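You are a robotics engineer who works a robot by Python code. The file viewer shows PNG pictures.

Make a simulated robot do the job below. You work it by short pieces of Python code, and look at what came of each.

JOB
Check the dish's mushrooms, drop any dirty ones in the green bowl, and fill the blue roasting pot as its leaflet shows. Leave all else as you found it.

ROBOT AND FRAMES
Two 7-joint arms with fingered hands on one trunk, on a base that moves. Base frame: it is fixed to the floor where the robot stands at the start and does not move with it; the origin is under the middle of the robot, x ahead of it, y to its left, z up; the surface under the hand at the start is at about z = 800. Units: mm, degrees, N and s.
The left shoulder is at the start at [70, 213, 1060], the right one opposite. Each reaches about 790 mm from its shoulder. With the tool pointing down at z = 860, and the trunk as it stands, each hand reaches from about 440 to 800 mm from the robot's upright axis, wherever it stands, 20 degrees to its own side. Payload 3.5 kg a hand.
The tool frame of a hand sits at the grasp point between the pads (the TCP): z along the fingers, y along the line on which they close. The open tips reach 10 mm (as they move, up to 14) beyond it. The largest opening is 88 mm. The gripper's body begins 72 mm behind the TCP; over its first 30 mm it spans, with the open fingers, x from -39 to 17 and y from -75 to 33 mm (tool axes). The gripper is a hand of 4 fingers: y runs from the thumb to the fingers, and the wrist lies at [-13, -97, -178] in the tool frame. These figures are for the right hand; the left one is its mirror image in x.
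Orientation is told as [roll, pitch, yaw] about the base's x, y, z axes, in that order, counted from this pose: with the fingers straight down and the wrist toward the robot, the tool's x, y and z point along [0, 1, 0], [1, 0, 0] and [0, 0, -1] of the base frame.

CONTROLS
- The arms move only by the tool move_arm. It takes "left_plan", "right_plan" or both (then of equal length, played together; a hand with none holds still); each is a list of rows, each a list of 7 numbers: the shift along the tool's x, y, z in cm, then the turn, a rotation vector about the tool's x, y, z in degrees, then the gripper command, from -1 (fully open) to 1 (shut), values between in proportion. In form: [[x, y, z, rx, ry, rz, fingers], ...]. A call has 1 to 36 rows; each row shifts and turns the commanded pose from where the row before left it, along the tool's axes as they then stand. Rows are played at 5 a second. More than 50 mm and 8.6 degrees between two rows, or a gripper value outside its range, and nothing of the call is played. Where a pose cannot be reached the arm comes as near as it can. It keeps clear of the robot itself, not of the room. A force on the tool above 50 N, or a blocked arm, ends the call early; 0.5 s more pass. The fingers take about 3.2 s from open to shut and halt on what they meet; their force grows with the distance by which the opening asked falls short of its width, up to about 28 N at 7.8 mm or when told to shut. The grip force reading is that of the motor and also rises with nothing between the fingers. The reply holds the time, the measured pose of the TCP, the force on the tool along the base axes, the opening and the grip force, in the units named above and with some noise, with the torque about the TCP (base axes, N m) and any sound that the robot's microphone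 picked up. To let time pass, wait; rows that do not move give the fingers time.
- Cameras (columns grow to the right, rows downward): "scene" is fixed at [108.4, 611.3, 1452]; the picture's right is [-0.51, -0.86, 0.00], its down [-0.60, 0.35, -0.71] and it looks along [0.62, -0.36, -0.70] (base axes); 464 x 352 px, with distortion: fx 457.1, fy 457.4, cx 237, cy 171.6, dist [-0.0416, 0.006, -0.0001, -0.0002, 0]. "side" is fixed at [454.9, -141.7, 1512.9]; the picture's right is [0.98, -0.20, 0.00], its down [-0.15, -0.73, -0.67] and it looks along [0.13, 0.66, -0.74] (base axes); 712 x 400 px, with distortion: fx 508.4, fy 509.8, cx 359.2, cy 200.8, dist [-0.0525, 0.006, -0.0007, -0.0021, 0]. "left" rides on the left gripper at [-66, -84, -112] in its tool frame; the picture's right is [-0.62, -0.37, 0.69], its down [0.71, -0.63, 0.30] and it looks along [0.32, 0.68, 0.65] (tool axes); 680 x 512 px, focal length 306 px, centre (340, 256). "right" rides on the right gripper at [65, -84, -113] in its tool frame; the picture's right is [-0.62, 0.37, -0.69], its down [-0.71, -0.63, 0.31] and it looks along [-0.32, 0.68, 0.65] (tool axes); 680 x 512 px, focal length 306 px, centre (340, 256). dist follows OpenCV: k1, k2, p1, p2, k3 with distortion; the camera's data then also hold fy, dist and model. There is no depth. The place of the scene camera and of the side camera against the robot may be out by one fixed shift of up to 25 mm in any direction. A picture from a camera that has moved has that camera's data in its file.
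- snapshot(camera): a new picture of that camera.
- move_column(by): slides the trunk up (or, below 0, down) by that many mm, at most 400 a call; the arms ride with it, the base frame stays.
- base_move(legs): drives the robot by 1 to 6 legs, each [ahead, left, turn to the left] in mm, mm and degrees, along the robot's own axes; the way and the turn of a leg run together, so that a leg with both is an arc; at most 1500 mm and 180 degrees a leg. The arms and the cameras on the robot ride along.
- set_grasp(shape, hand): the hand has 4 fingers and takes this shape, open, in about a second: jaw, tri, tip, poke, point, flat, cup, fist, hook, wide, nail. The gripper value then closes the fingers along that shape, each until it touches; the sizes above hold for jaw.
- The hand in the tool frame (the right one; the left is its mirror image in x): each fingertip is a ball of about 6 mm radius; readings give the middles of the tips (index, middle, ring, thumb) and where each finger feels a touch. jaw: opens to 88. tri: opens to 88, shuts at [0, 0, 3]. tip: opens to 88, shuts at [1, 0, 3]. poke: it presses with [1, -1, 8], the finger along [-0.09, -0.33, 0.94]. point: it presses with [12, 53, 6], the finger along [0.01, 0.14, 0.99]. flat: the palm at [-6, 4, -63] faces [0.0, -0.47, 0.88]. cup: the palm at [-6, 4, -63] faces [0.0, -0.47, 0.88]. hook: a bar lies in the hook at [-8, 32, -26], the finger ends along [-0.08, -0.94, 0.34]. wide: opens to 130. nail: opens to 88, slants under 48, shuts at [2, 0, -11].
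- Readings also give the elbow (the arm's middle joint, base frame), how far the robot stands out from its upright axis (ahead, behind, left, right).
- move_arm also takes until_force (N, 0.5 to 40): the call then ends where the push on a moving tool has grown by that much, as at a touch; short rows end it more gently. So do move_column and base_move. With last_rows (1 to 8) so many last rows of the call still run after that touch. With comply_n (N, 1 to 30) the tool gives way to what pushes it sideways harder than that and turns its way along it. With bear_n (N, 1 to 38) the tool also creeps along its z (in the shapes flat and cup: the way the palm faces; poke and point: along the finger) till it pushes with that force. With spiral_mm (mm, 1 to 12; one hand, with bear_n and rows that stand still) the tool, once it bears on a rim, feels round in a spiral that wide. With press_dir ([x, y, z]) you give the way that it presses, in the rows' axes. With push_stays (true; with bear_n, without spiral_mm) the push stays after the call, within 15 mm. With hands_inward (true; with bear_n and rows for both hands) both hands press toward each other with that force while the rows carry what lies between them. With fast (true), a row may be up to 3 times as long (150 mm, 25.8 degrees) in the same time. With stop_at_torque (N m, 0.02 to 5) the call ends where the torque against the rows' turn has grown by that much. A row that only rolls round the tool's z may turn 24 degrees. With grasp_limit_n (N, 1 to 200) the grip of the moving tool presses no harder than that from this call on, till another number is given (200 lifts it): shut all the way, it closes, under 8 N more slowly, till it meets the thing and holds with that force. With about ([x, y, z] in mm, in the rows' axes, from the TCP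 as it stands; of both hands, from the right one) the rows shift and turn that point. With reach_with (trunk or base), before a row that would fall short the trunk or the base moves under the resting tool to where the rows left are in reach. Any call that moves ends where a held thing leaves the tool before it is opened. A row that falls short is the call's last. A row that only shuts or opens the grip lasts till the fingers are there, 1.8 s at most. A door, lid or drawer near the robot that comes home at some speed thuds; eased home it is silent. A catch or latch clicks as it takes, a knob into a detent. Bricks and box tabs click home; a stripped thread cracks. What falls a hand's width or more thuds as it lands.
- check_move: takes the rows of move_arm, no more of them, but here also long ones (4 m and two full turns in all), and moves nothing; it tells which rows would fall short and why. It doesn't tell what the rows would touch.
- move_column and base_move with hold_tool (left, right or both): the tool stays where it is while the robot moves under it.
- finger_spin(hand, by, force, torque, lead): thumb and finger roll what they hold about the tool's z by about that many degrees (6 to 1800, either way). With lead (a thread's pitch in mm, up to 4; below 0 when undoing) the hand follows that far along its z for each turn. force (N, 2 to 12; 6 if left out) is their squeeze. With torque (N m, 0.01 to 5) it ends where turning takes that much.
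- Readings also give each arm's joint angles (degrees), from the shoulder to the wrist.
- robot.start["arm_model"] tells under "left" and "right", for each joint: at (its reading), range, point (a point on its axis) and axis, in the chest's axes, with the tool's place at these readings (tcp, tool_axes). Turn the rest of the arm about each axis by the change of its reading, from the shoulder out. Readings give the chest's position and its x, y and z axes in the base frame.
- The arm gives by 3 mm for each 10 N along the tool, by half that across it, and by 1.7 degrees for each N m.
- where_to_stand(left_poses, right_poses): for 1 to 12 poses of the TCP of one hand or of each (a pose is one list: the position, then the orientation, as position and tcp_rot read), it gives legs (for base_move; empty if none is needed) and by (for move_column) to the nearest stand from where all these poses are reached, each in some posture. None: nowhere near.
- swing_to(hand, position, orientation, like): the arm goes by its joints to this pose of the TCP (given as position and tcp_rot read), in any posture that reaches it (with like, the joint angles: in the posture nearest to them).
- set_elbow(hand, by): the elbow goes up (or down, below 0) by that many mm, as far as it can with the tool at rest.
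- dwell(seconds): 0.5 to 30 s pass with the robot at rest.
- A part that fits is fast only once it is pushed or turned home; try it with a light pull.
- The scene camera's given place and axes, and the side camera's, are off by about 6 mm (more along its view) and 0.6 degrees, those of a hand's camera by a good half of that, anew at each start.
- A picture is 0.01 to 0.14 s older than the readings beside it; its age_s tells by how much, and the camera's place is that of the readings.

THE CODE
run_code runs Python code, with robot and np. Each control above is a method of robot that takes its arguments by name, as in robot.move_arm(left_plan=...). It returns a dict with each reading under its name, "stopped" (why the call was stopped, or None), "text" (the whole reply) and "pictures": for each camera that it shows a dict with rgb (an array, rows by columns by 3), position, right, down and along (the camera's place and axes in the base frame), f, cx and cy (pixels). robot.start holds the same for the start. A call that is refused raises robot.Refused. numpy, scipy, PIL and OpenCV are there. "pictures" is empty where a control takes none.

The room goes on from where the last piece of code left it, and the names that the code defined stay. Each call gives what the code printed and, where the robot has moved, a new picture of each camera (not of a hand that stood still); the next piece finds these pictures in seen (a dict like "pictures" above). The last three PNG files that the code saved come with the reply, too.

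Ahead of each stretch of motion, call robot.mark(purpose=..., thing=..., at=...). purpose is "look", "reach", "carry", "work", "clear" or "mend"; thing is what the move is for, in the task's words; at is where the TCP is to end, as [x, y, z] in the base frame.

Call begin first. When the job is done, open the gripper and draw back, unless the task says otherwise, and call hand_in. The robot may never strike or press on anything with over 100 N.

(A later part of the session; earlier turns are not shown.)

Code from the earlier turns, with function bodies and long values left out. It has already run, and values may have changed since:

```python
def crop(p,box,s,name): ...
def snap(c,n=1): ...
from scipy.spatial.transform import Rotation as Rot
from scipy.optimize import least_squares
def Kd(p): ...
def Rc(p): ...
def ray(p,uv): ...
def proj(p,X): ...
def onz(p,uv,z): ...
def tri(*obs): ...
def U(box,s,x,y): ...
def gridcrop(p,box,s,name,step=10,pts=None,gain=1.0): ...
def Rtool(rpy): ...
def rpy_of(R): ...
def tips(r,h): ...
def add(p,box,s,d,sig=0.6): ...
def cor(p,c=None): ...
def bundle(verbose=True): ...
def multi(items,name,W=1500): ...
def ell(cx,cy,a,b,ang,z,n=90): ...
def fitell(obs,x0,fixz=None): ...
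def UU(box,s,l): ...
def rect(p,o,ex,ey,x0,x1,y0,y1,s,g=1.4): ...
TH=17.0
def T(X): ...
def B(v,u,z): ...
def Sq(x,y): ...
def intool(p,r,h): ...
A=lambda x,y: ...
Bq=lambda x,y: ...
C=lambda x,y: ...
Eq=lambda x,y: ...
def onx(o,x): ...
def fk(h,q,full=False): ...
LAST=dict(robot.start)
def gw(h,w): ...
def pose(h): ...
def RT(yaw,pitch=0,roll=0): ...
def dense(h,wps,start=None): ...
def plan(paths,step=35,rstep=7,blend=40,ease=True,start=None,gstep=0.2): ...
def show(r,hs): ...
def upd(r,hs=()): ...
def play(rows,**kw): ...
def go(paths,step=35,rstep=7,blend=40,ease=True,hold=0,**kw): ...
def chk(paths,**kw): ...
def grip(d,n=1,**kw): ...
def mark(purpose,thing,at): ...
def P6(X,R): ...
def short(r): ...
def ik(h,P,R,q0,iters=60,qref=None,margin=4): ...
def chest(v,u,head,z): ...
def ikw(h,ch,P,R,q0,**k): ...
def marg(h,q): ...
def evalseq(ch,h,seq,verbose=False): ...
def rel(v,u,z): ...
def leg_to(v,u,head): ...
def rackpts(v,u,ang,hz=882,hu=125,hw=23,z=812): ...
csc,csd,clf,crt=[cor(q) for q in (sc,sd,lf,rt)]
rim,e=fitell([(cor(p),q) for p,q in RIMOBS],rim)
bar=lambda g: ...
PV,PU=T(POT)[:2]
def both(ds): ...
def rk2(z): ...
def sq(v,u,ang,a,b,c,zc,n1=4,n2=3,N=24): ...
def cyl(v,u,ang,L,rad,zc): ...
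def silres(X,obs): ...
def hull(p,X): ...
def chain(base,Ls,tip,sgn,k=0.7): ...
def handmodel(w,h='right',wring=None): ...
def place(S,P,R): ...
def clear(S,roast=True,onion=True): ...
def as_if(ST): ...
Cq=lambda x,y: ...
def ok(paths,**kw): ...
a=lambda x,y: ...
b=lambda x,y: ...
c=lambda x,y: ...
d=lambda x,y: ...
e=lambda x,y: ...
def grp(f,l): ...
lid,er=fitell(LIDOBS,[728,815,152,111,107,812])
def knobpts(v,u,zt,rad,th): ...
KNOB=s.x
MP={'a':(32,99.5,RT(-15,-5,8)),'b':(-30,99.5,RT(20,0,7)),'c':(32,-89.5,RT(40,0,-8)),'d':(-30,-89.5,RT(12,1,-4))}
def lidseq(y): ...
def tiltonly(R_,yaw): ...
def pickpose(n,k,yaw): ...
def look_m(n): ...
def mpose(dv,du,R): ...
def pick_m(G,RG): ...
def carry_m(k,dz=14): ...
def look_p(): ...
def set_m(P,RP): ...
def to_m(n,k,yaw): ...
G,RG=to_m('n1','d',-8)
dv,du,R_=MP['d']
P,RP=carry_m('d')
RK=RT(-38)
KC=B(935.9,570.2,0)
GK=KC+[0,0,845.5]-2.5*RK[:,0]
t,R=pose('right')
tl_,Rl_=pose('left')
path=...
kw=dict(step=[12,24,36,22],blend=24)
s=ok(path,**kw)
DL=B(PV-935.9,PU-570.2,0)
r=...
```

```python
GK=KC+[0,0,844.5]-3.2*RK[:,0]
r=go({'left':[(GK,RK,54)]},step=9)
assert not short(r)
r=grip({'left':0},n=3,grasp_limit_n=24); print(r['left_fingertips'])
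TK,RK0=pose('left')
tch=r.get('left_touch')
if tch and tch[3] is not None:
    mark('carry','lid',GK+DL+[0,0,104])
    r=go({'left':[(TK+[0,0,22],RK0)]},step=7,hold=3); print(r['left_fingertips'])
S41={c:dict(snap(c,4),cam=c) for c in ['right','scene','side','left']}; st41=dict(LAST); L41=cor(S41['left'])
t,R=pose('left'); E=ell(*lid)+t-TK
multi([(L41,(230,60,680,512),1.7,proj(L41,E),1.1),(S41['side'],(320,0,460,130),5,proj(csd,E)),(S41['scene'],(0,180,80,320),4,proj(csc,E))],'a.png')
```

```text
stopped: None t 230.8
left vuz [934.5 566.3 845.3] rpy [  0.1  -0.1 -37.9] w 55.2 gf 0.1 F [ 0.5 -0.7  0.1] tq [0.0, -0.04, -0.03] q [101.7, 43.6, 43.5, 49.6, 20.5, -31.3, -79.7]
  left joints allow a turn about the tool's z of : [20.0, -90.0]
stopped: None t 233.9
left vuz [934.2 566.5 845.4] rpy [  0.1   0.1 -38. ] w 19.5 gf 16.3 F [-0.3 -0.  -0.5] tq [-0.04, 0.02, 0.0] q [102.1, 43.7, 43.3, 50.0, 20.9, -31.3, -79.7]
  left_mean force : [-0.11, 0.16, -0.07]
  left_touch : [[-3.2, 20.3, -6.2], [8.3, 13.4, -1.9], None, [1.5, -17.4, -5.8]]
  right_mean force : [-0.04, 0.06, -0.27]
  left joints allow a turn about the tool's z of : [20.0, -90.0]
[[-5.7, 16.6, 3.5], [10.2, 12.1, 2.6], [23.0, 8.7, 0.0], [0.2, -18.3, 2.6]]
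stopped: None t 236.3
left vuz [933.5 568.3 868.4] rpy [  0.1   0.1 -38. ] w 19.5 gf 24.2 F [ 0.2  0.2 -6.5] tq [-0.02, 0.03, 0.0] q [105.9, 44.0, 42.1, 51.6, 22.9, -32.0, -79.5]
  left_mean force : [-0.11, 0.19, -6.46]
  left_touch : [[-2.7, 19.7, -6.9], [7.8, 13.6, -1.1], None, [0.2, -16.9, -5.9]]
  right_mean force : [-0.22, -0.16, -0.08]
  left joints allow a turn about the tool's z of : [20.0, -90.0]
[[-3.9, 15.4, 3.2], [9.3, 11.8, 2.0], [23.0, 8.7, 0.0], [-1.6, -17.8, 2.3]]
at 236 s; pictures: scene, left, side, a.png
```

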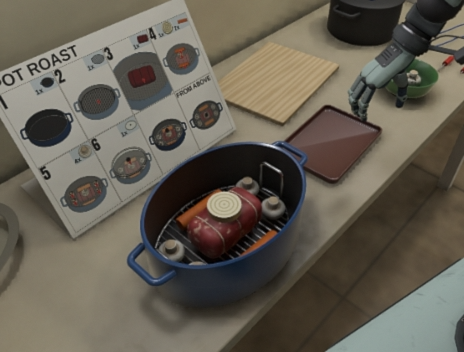

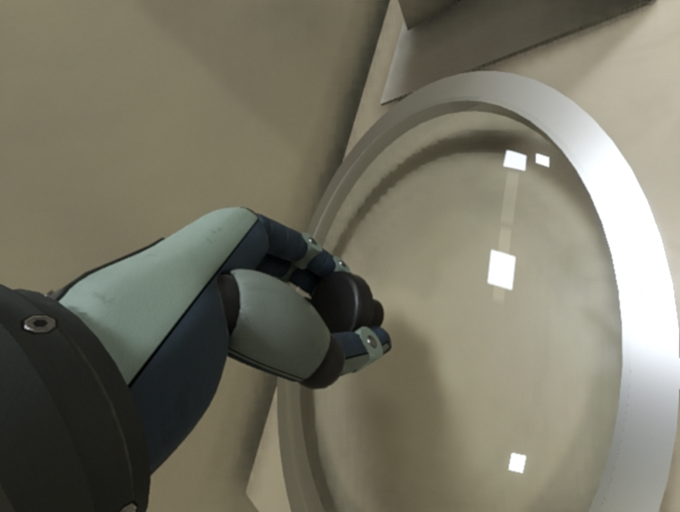

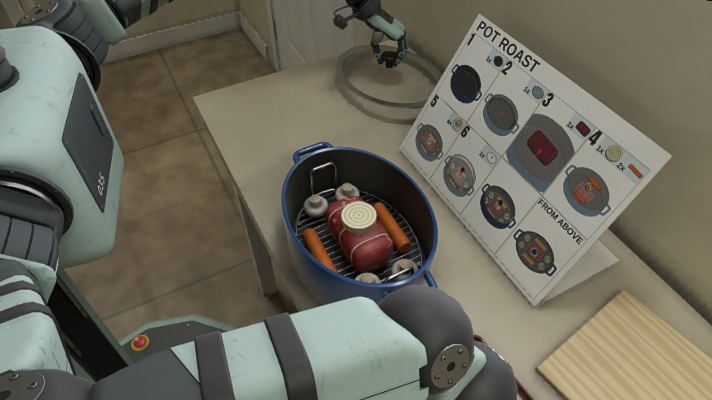

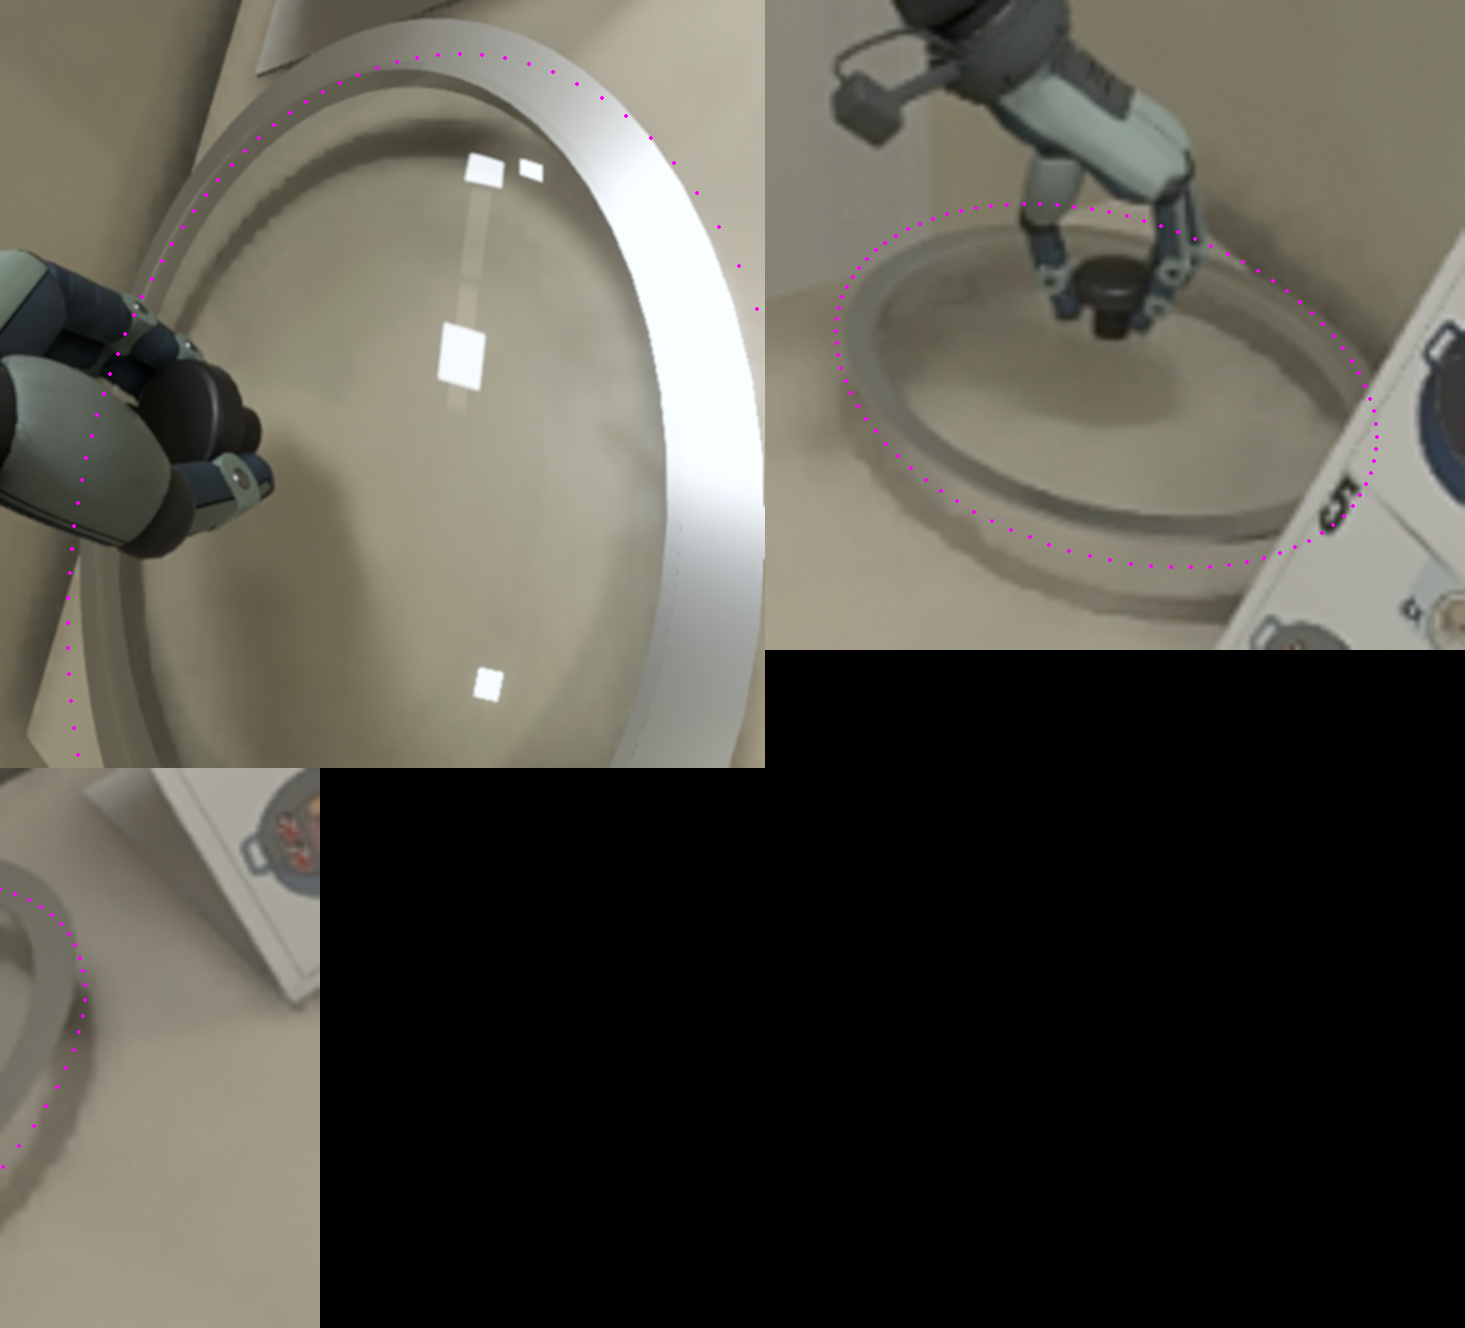

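```python
LA,LB=154.3,114.2
def lidpts(C,Rl,n=360,a=None,b=None,dz=0):
    t=np.linspace(0,2*np.pi,n,endpoint=False); return C+np.c_[(b or LB)*np.cos(t),(a or LA)*np.sin(t),np.full(n,dz)]@Rl.T
def Rlid(x): return Rot.from_euler('xyz',[x[3],x[4],x[5]+TH],degrees=True).as_matrix()
def curveres(E,obs):
    r=[]
    for p,uvs in obs:
        q=proj(p,E); q2=np.roll(q,-1,0); d=q2-q
        for uv in uvs:
            t=np.clip(((uv-q)*d).sum(1)/(d*d).sum(1),0,1); e=uv-(q+t[:,None]*d); i=np.argmin((e*e).sum(1))
            r.append((d[i,0]*e[i,1]-d[i,1]*e[i,0])/np.linalg.norm(d[i]))
    return np.array(r)
def fitlid(obs,x0):
    s=least_squares(lambda x:curveres(lidpts(B(*x[:3]),Rlid(x)),obs),x0,loss='soft_l1'); return s.x,np.sqrt(np.mean(s.fun**2))
OL=UU((230,60),1.7,[(140,275),(200,160),(300,62),(440,18),(540,47),(640,130),(700,230),(745,350),(763,480),(755,630),(732,755),(80,570),(88,680),(102,760)])
obs=[(L41,OL),(csd,UU((320,0),5,[(840-765,335),(880-765,262),(960-765,230),(1090-765,228),(1240-765,265),(1340-765,350),(880-765,420),(1000-765,500),(1150-765,540),(1270-765,538)])),(csc,UU((0,180),4,[(5,861-768),(50,888-768),(78,960-768),(60,1040-768),(8,1130-768)]))]
x,e=fitlid(obs,[936,572,831,-5,0,0]); print(x,e)
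print('left only',fitlid(obs[:1],x))
t,R=pose('left'); CL=R.T@(B(*x[:3])-t); RLID=R.T@Rlid(x); print(CL)
E=lidpts(B(*x[:3]),Rlid(x),90)
multi([(L41,(230,60,680,512),1.7,proj(L41,E),1.1),(S41['side'],(320,0,460,130),5,proj(csd,E)),(S41['scene'],(0,180,80,320),4,proj(csc,E)),(S41['right'],(420,0,540,90),5,proj(cor(S41['right']),E))],'a.png')
def lidhand(v,u,z,yaw=-0.1):
    Rh=Rlid([0,0,0,0,0,yaw])@RLID.T; return B(v,u,z)-Rh@CL,Rh
print(rpy_of(lidhand(PV,PU,930)[1])-[0,0,TH])
path={'left':[lidhand(900,580,870),lidhand(700,545,950),lidhand(PV,PU+40,955),lidhand(PV,PU,950),lidhand(PV,PU,932)]}; kw=dict(step=[14,26,26,14,9],blend=26)
print(ok(path,**kw))
```

```text
[939.8 566.  834.6  -3.6   2.    3. ] 1.039365940624749
left only (array([940.2, 562.9, 836. ,  -2.2,   3.1,   5.4]), np.float64(0.798188329479229))
[ 2.   6.4 33.8]
[  4.1   0.9 -41.1]
32 every row is in reach
at 236 s; pictures: scene, side, a.png
```

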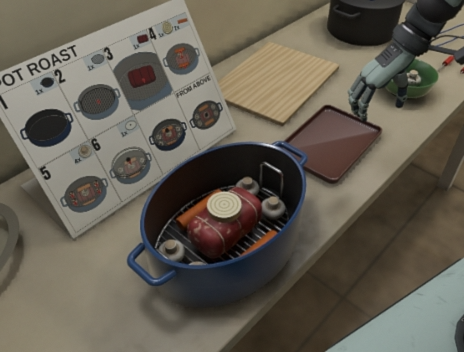

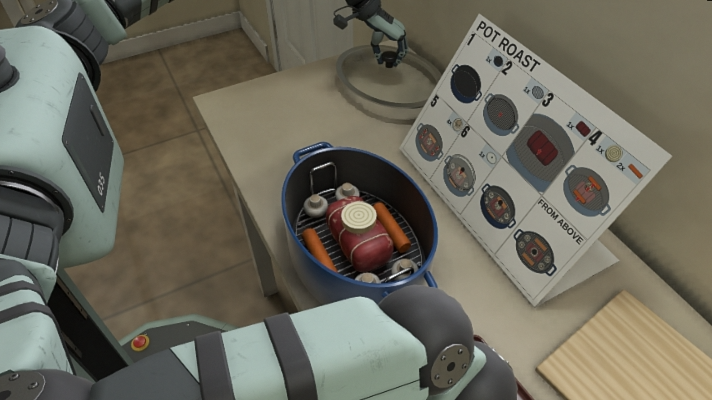

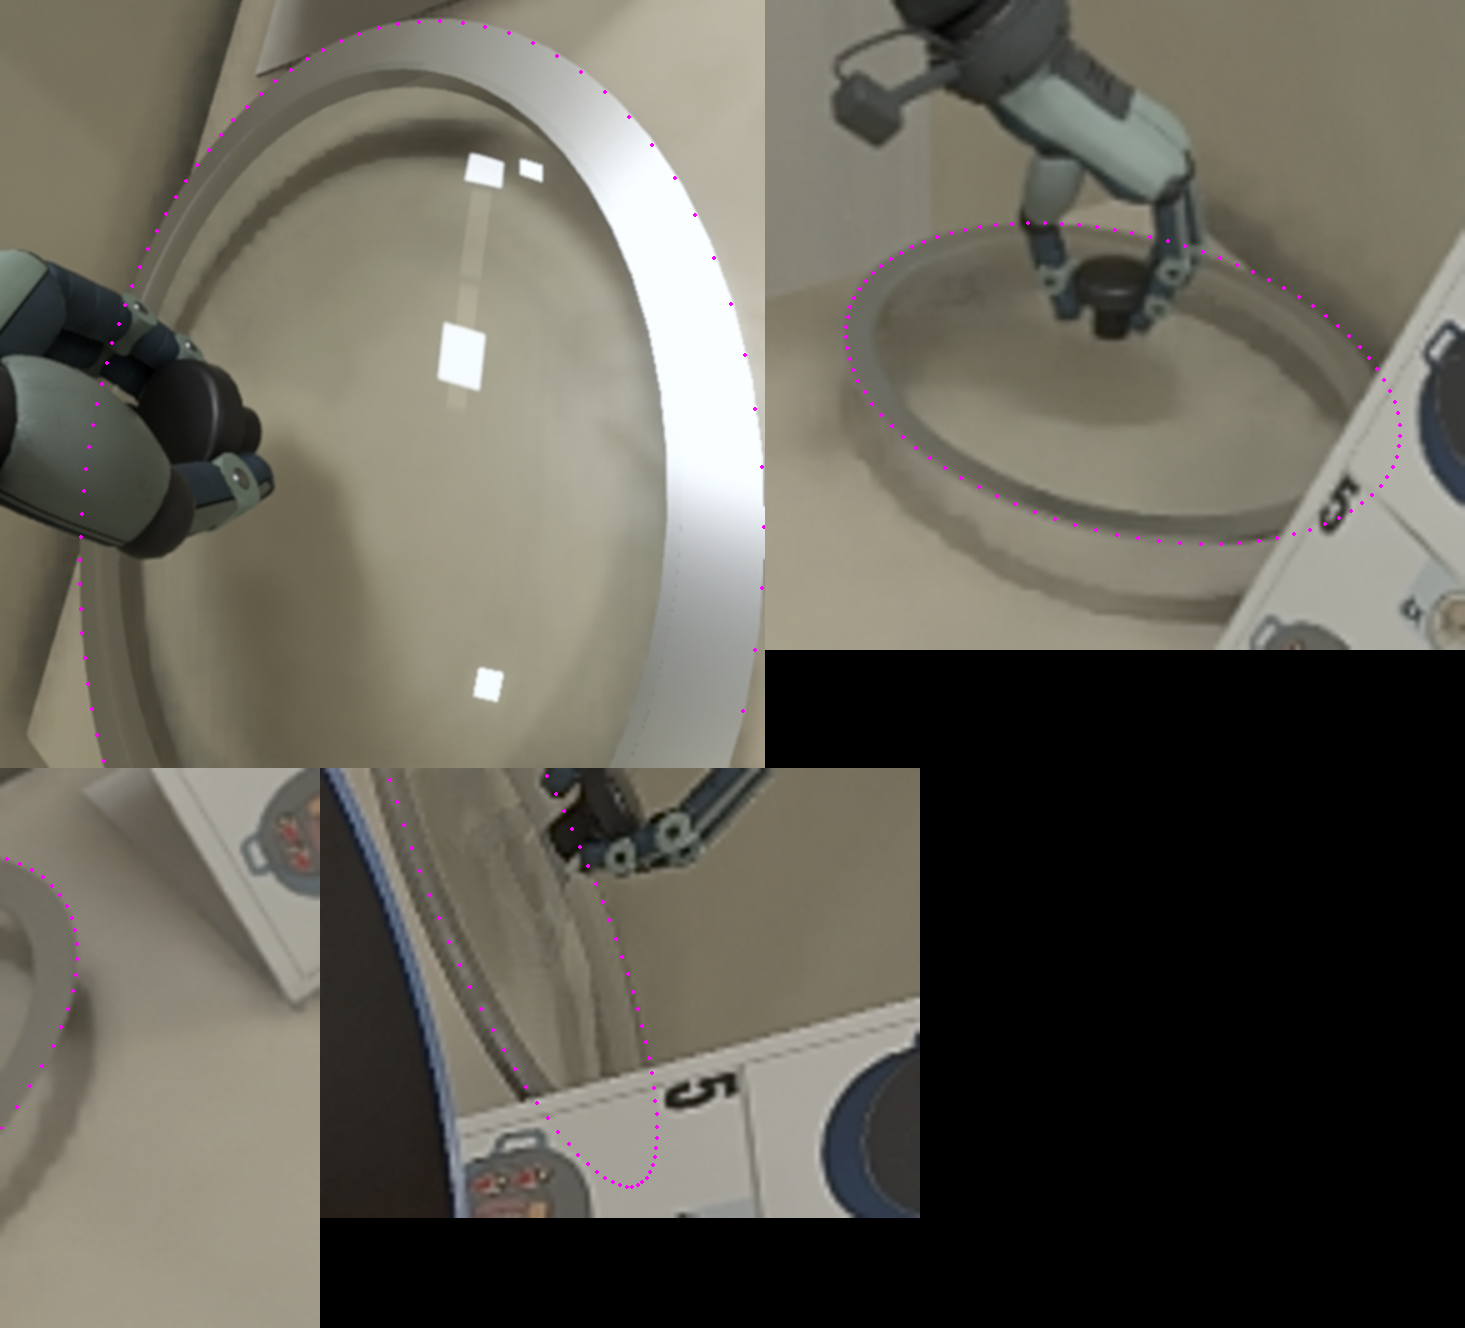

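```python
path={'left':[lidhand(900,580,870),lidhand(700,545,955),lidhand(PV,PU+40,958),lidhand(PV,PU,952),lidhand(PV,PU,940)]}
s=ok(path,**kw); print(s); assert 'every row' in s
r=go(path,**kw)
S42={c:dict(snap(c,5),cam=c) for c in ['right','scene','side','left']}; st42=dict(LAST); L42,R42=cor(S42['left']),cor(S42['right'])
t,R=pose('left'); E=lidpts(t+R@CL,R@RLID,60)
multi([(S42['scene'],(120,100,330,290),7,proj(csc,E))],'a.png')
multi([(S42['side'],(265,110,465,310),7,proj(csd,E))],'b.png')
multi([(R42,(270,0,510,200),3.1,proj(R42,E)),(L42,(230,60,680,512),1.65,proj(L42,E),1.1)],'c.png')
```

```text
31 every row is in reach
stopped: None t 243.7
left vuz [638.8 177.1 974.3] rpy [  4.1   1.  -41.2] w 18.7 gf 23.6 F [-0.8 -0.2 -6.7] tq [-0.03, 0.03, -0.01] q [132.6, 5.2, 64.3, 109.1, 52.2, 2.9, -11.8]
  left_touch : [[-3.3, 20.1, -6.6], [8.1, 12.2, -1.5], None, [1.5, -17.0, -7.8]]
  left joints allow a turn about the tool's z of : [160.0, -40.0]
at 244 s; pictures: scene, left, side, a.png, b.png, c.png
```

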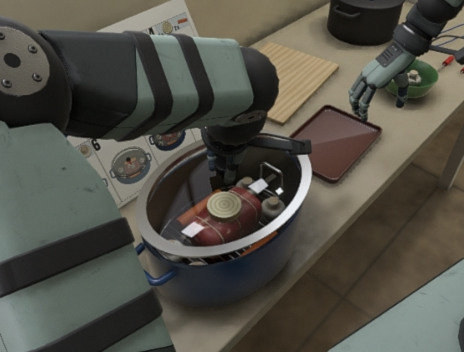

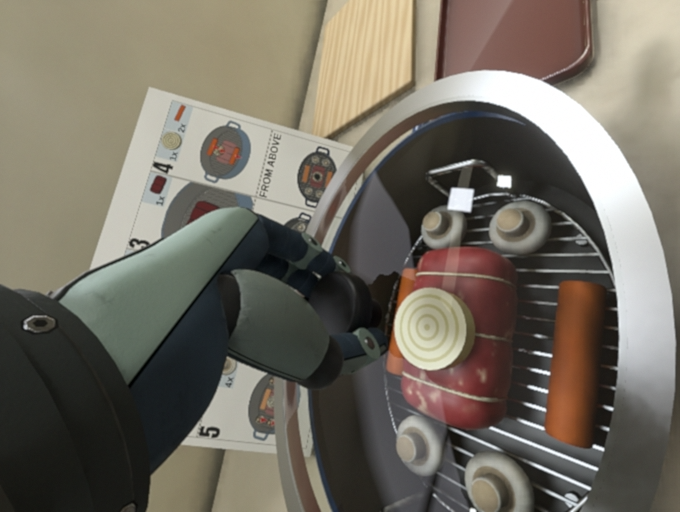

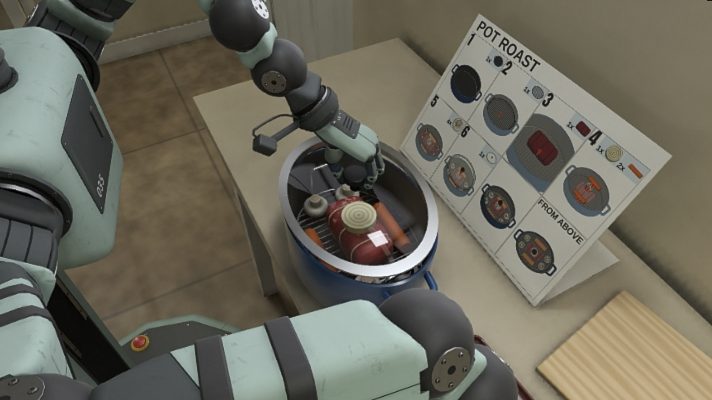

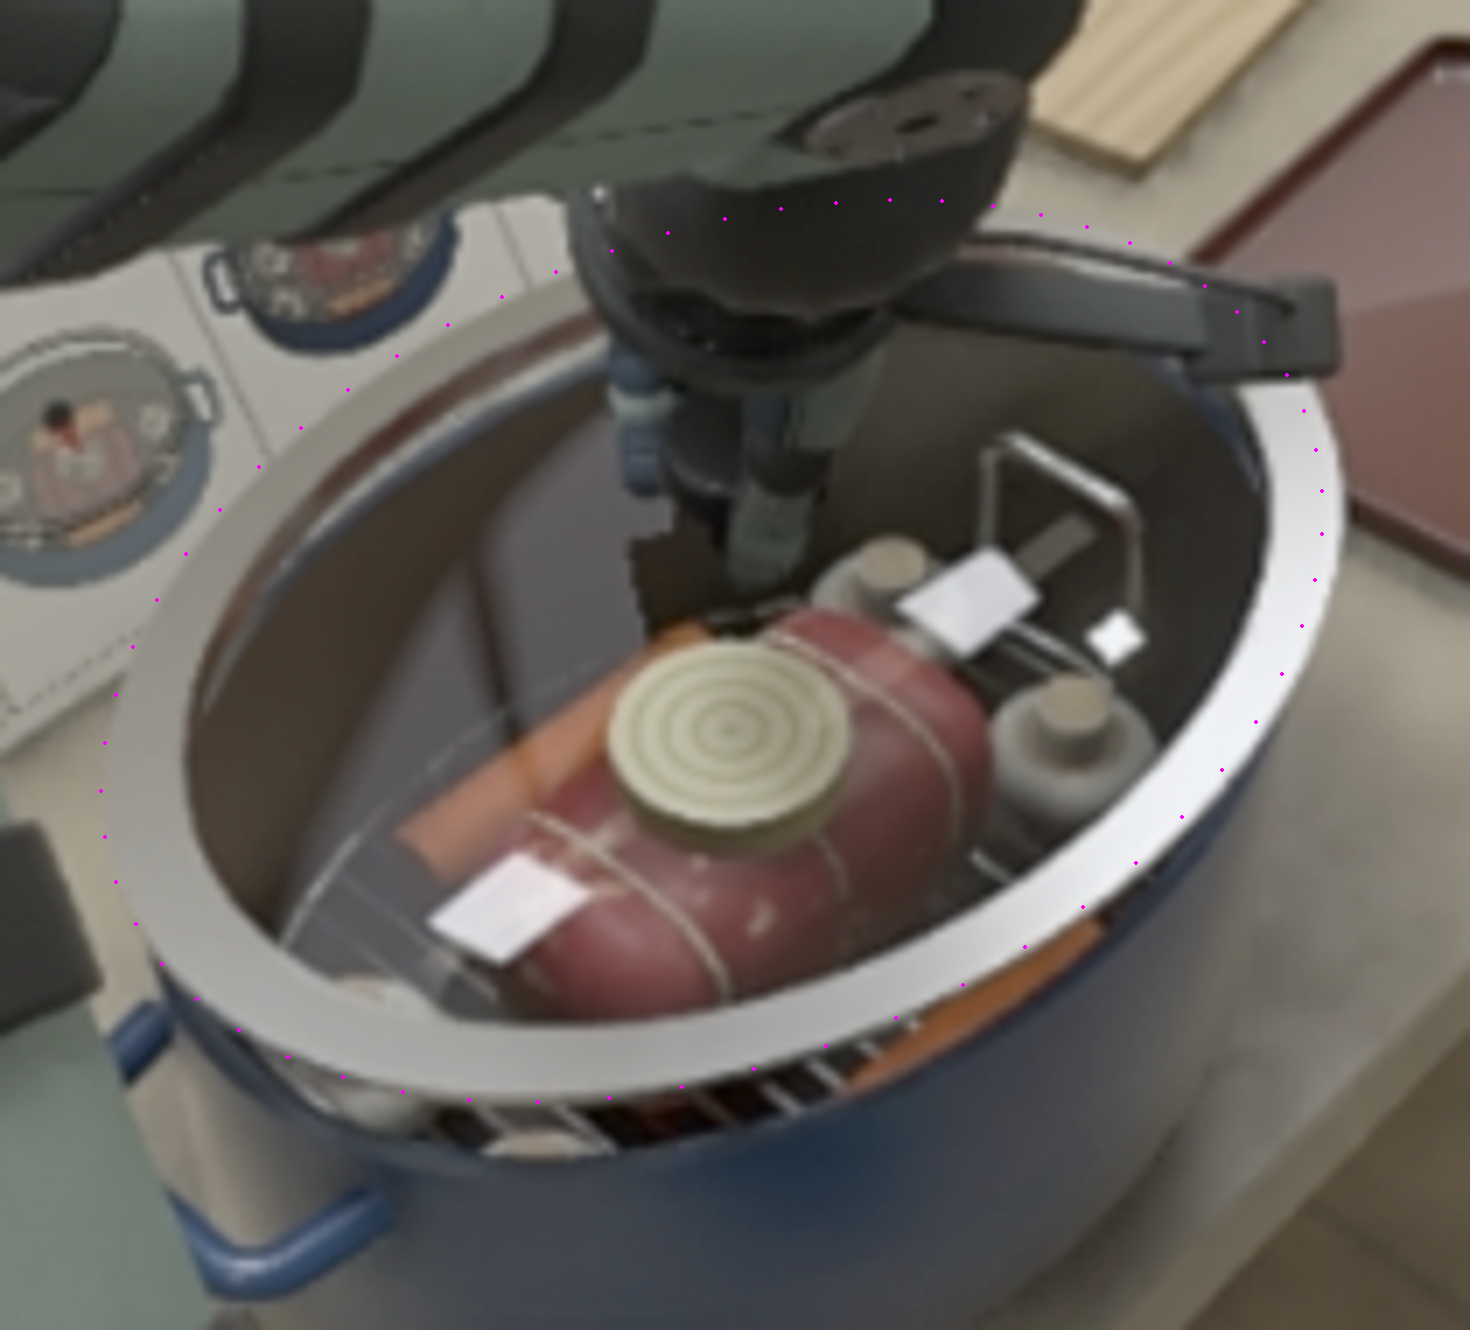

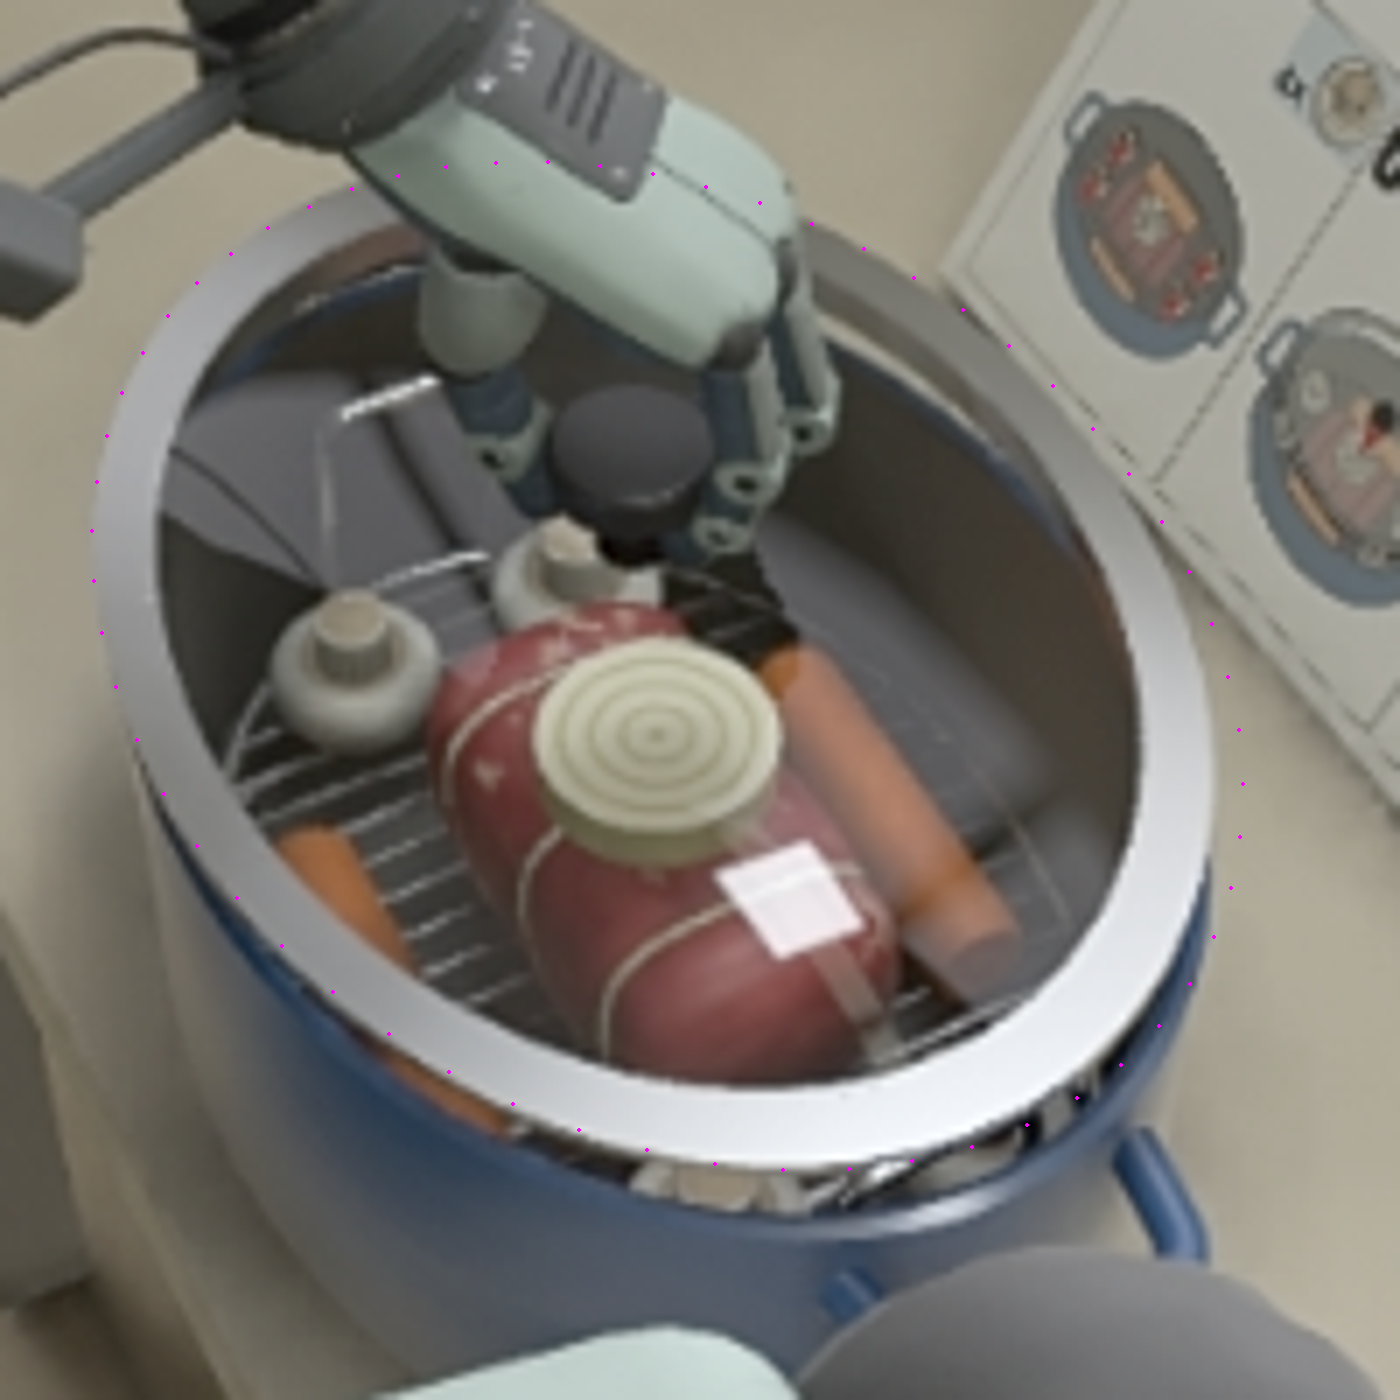

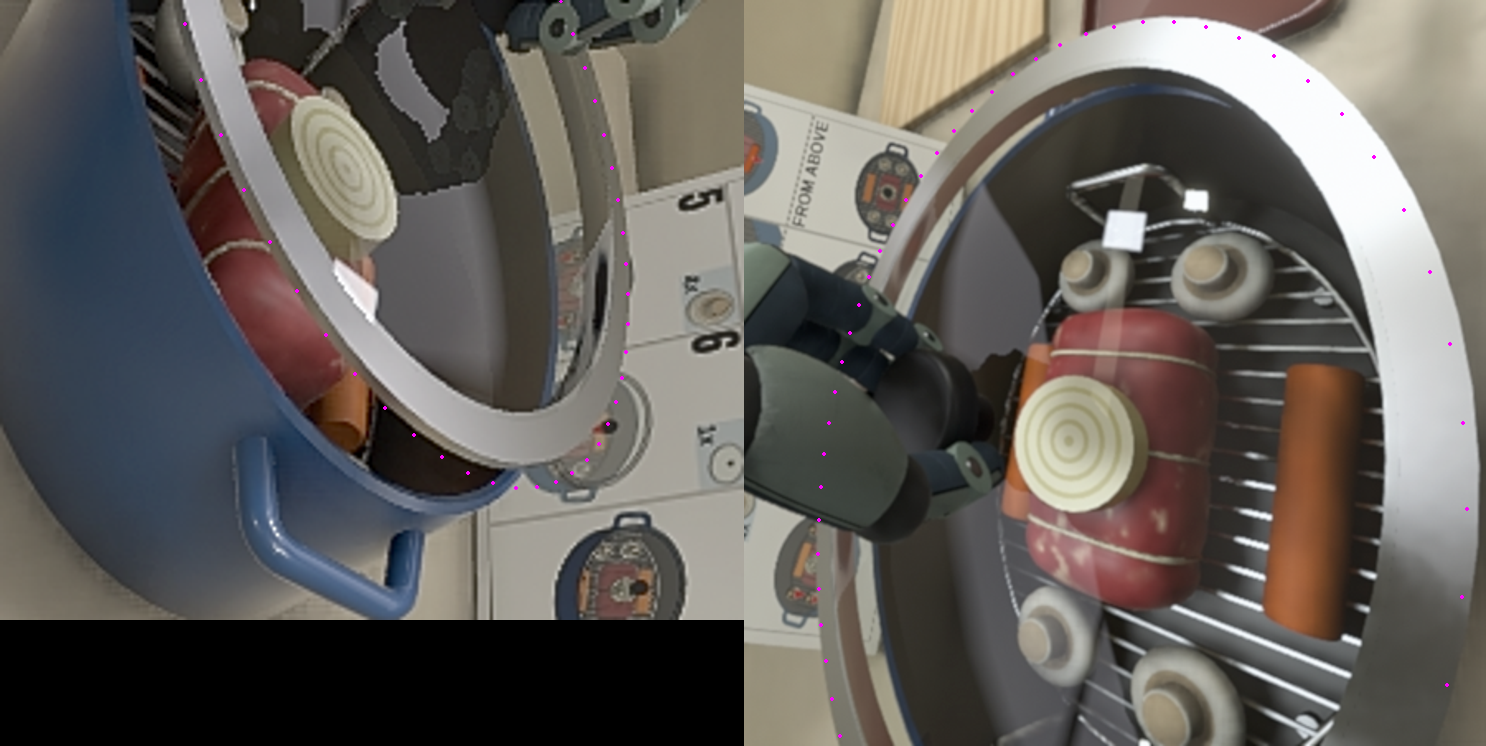

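```python
obs=[(csc,UU((120,100),7,[(106,780),(150,635),(260,480),(400,368),(560,283),(1325,420),(1344,520),(1310,655),(1200,810),(1050,938),(800,1056),(520,1100),(290,1052),(165,960)])),
(csd,UU((265,110),7,[(94,540),(128,385),(200,285),(320,207),(860,250),(1000,345),(1150,525),(1213,760),(1185,935),(1080,1075),(900,1158),(760,1168),(580,1140),(380,1038),(230,900),(135,745)])),
(R42,UU((270,0),3.1,[(185,25),(222,135),(297,288),(390,400),(460,450),(525,467),(585,435),(620,360),(628,260),(607,130)])),
(L42,UU((230,60),1.65,[(x-744,y) for x,y in [(885,250),(940,155),(1060,48),(1170,16),(1290,55),(1400,165),(1460,330),(1479,480),(1460,680),(818,560),(830,700)]]))]
x=fitlid(obs,[PV,PU,940,0,0,0]); print(x)
print(PV,PU,rim)
t,R=pose('left'); print(T(t), T(t+R@CL))
```

```text
(array([644.5, 178.8, 941.1,  -0.5,   0.4,  -3.7]), np.float64(1.0667567424079225))
645.552930683023 176.49982276580377 [565.7 357.5 149.1 108.4 106.9 910.9]
[638.8 177.1 974.3] [646.1 176.6 940.7]
at 244 s; pictures: none, as the robot has not moved
```

```python
xx=x[0]
LP=lidpts(B(*xx[:3]),Rlid(xx),72); RP=ell(*rim)[::5]
print(LA,LB,TH)
print(S42.keys())
def pr(c,P): return [proj(c,q) for q in P]
sc=dict(csc,rgb=S42['scene']['rgb']); sd=dict(csd,rgb=S42['side']['rgb'])
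multi([(sc,(120,100,330,290),7,pr(csc,LP)+pr(csc,RP))],'a.png')
multi([(sd,(265,110,455,310),7,pr(csd,LP)+pr(csd,RP))],'b.png')
multi([(R42,(270,0,510,300),3.1,pr(R42,LP)+pr(R42,RP)),(L42,(230,60,680,512),1.65,pr(L42,LP)+pr(L42,RP))],'c.png')
for c,p in obs: print(np.round(curveres(lidpts(B(*xx[:3]),Rlid(xx)),[(c,p)]),1))
```

```text
154.3 114.2 17.0
dict_keys(['right', 'scene', 'side', 'left'])
Traceback (most recent call last):
  File "code80", line 7, in <module>
    multi([(sc,(120,100,330,290),7,pr(csc,LP)+pr(csc,RP))],'a.png')
    ~~~~~^^^^^^^^^^^^^^^^^^^^^^^^^^^^^^^^^^^^^^^^^^^^^^^^^^^^^^^^^^
  File "code6", line 12, in multi
    x=(q[0]+.5-box[0])*s;y=(q[1]+.5-box[1])*s
                            ~^^^
IndexError: index 1 is out of bounds for axis 0 with size 1
at 244 s; pictures: none, as the robot has not moved
```

```python
def pr(c,P): return list(proj(c,np.array(P)))
multi([(sc,(120,100,330,290),7,pr(csc,LP)+pr(csc,RP))],'a.png')
multi([(sd,(265,110,455,310),7,pr(csd,LP)+pr(csd,RP))],'b.png')
multi([(R42,(270,0,510,300),3.1,pr(R42,LP)+pr(R42,RP)),(L42,(230,60,680,512),1.65,pr(L42,LP)+pr(L42,RP))],'c.png')
for c,p in obs: print(np.round(curveres(lidpts(B(*xx[:3]),Rlid(xx)),[(c,p)]),1))
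```

```text
[-2.5 -2.5 -1.3 -0.9 -0.4  1.1  1.4  1.   0.2  0.3 -0.  -0.6 -1.8 -2.5]
[-0.6 -0.4 -0.6 -1.1 -0.7 -0.4 -0.1 -1.  -0.2  0.4  0.4  0.1  0.6  0.  -0.2 -0.4]
[-0.4 -0.2  0.7 -0.4 -1.3 -1.7 -1.6  0.2  1.5  1.5]
[-0.2  0.1 -0.7  0.5 -2.1  0.6 -1.9 -1.   1.2 -0.   0.1]
at 244 s; pictures: a.png, b.png, c.png
```

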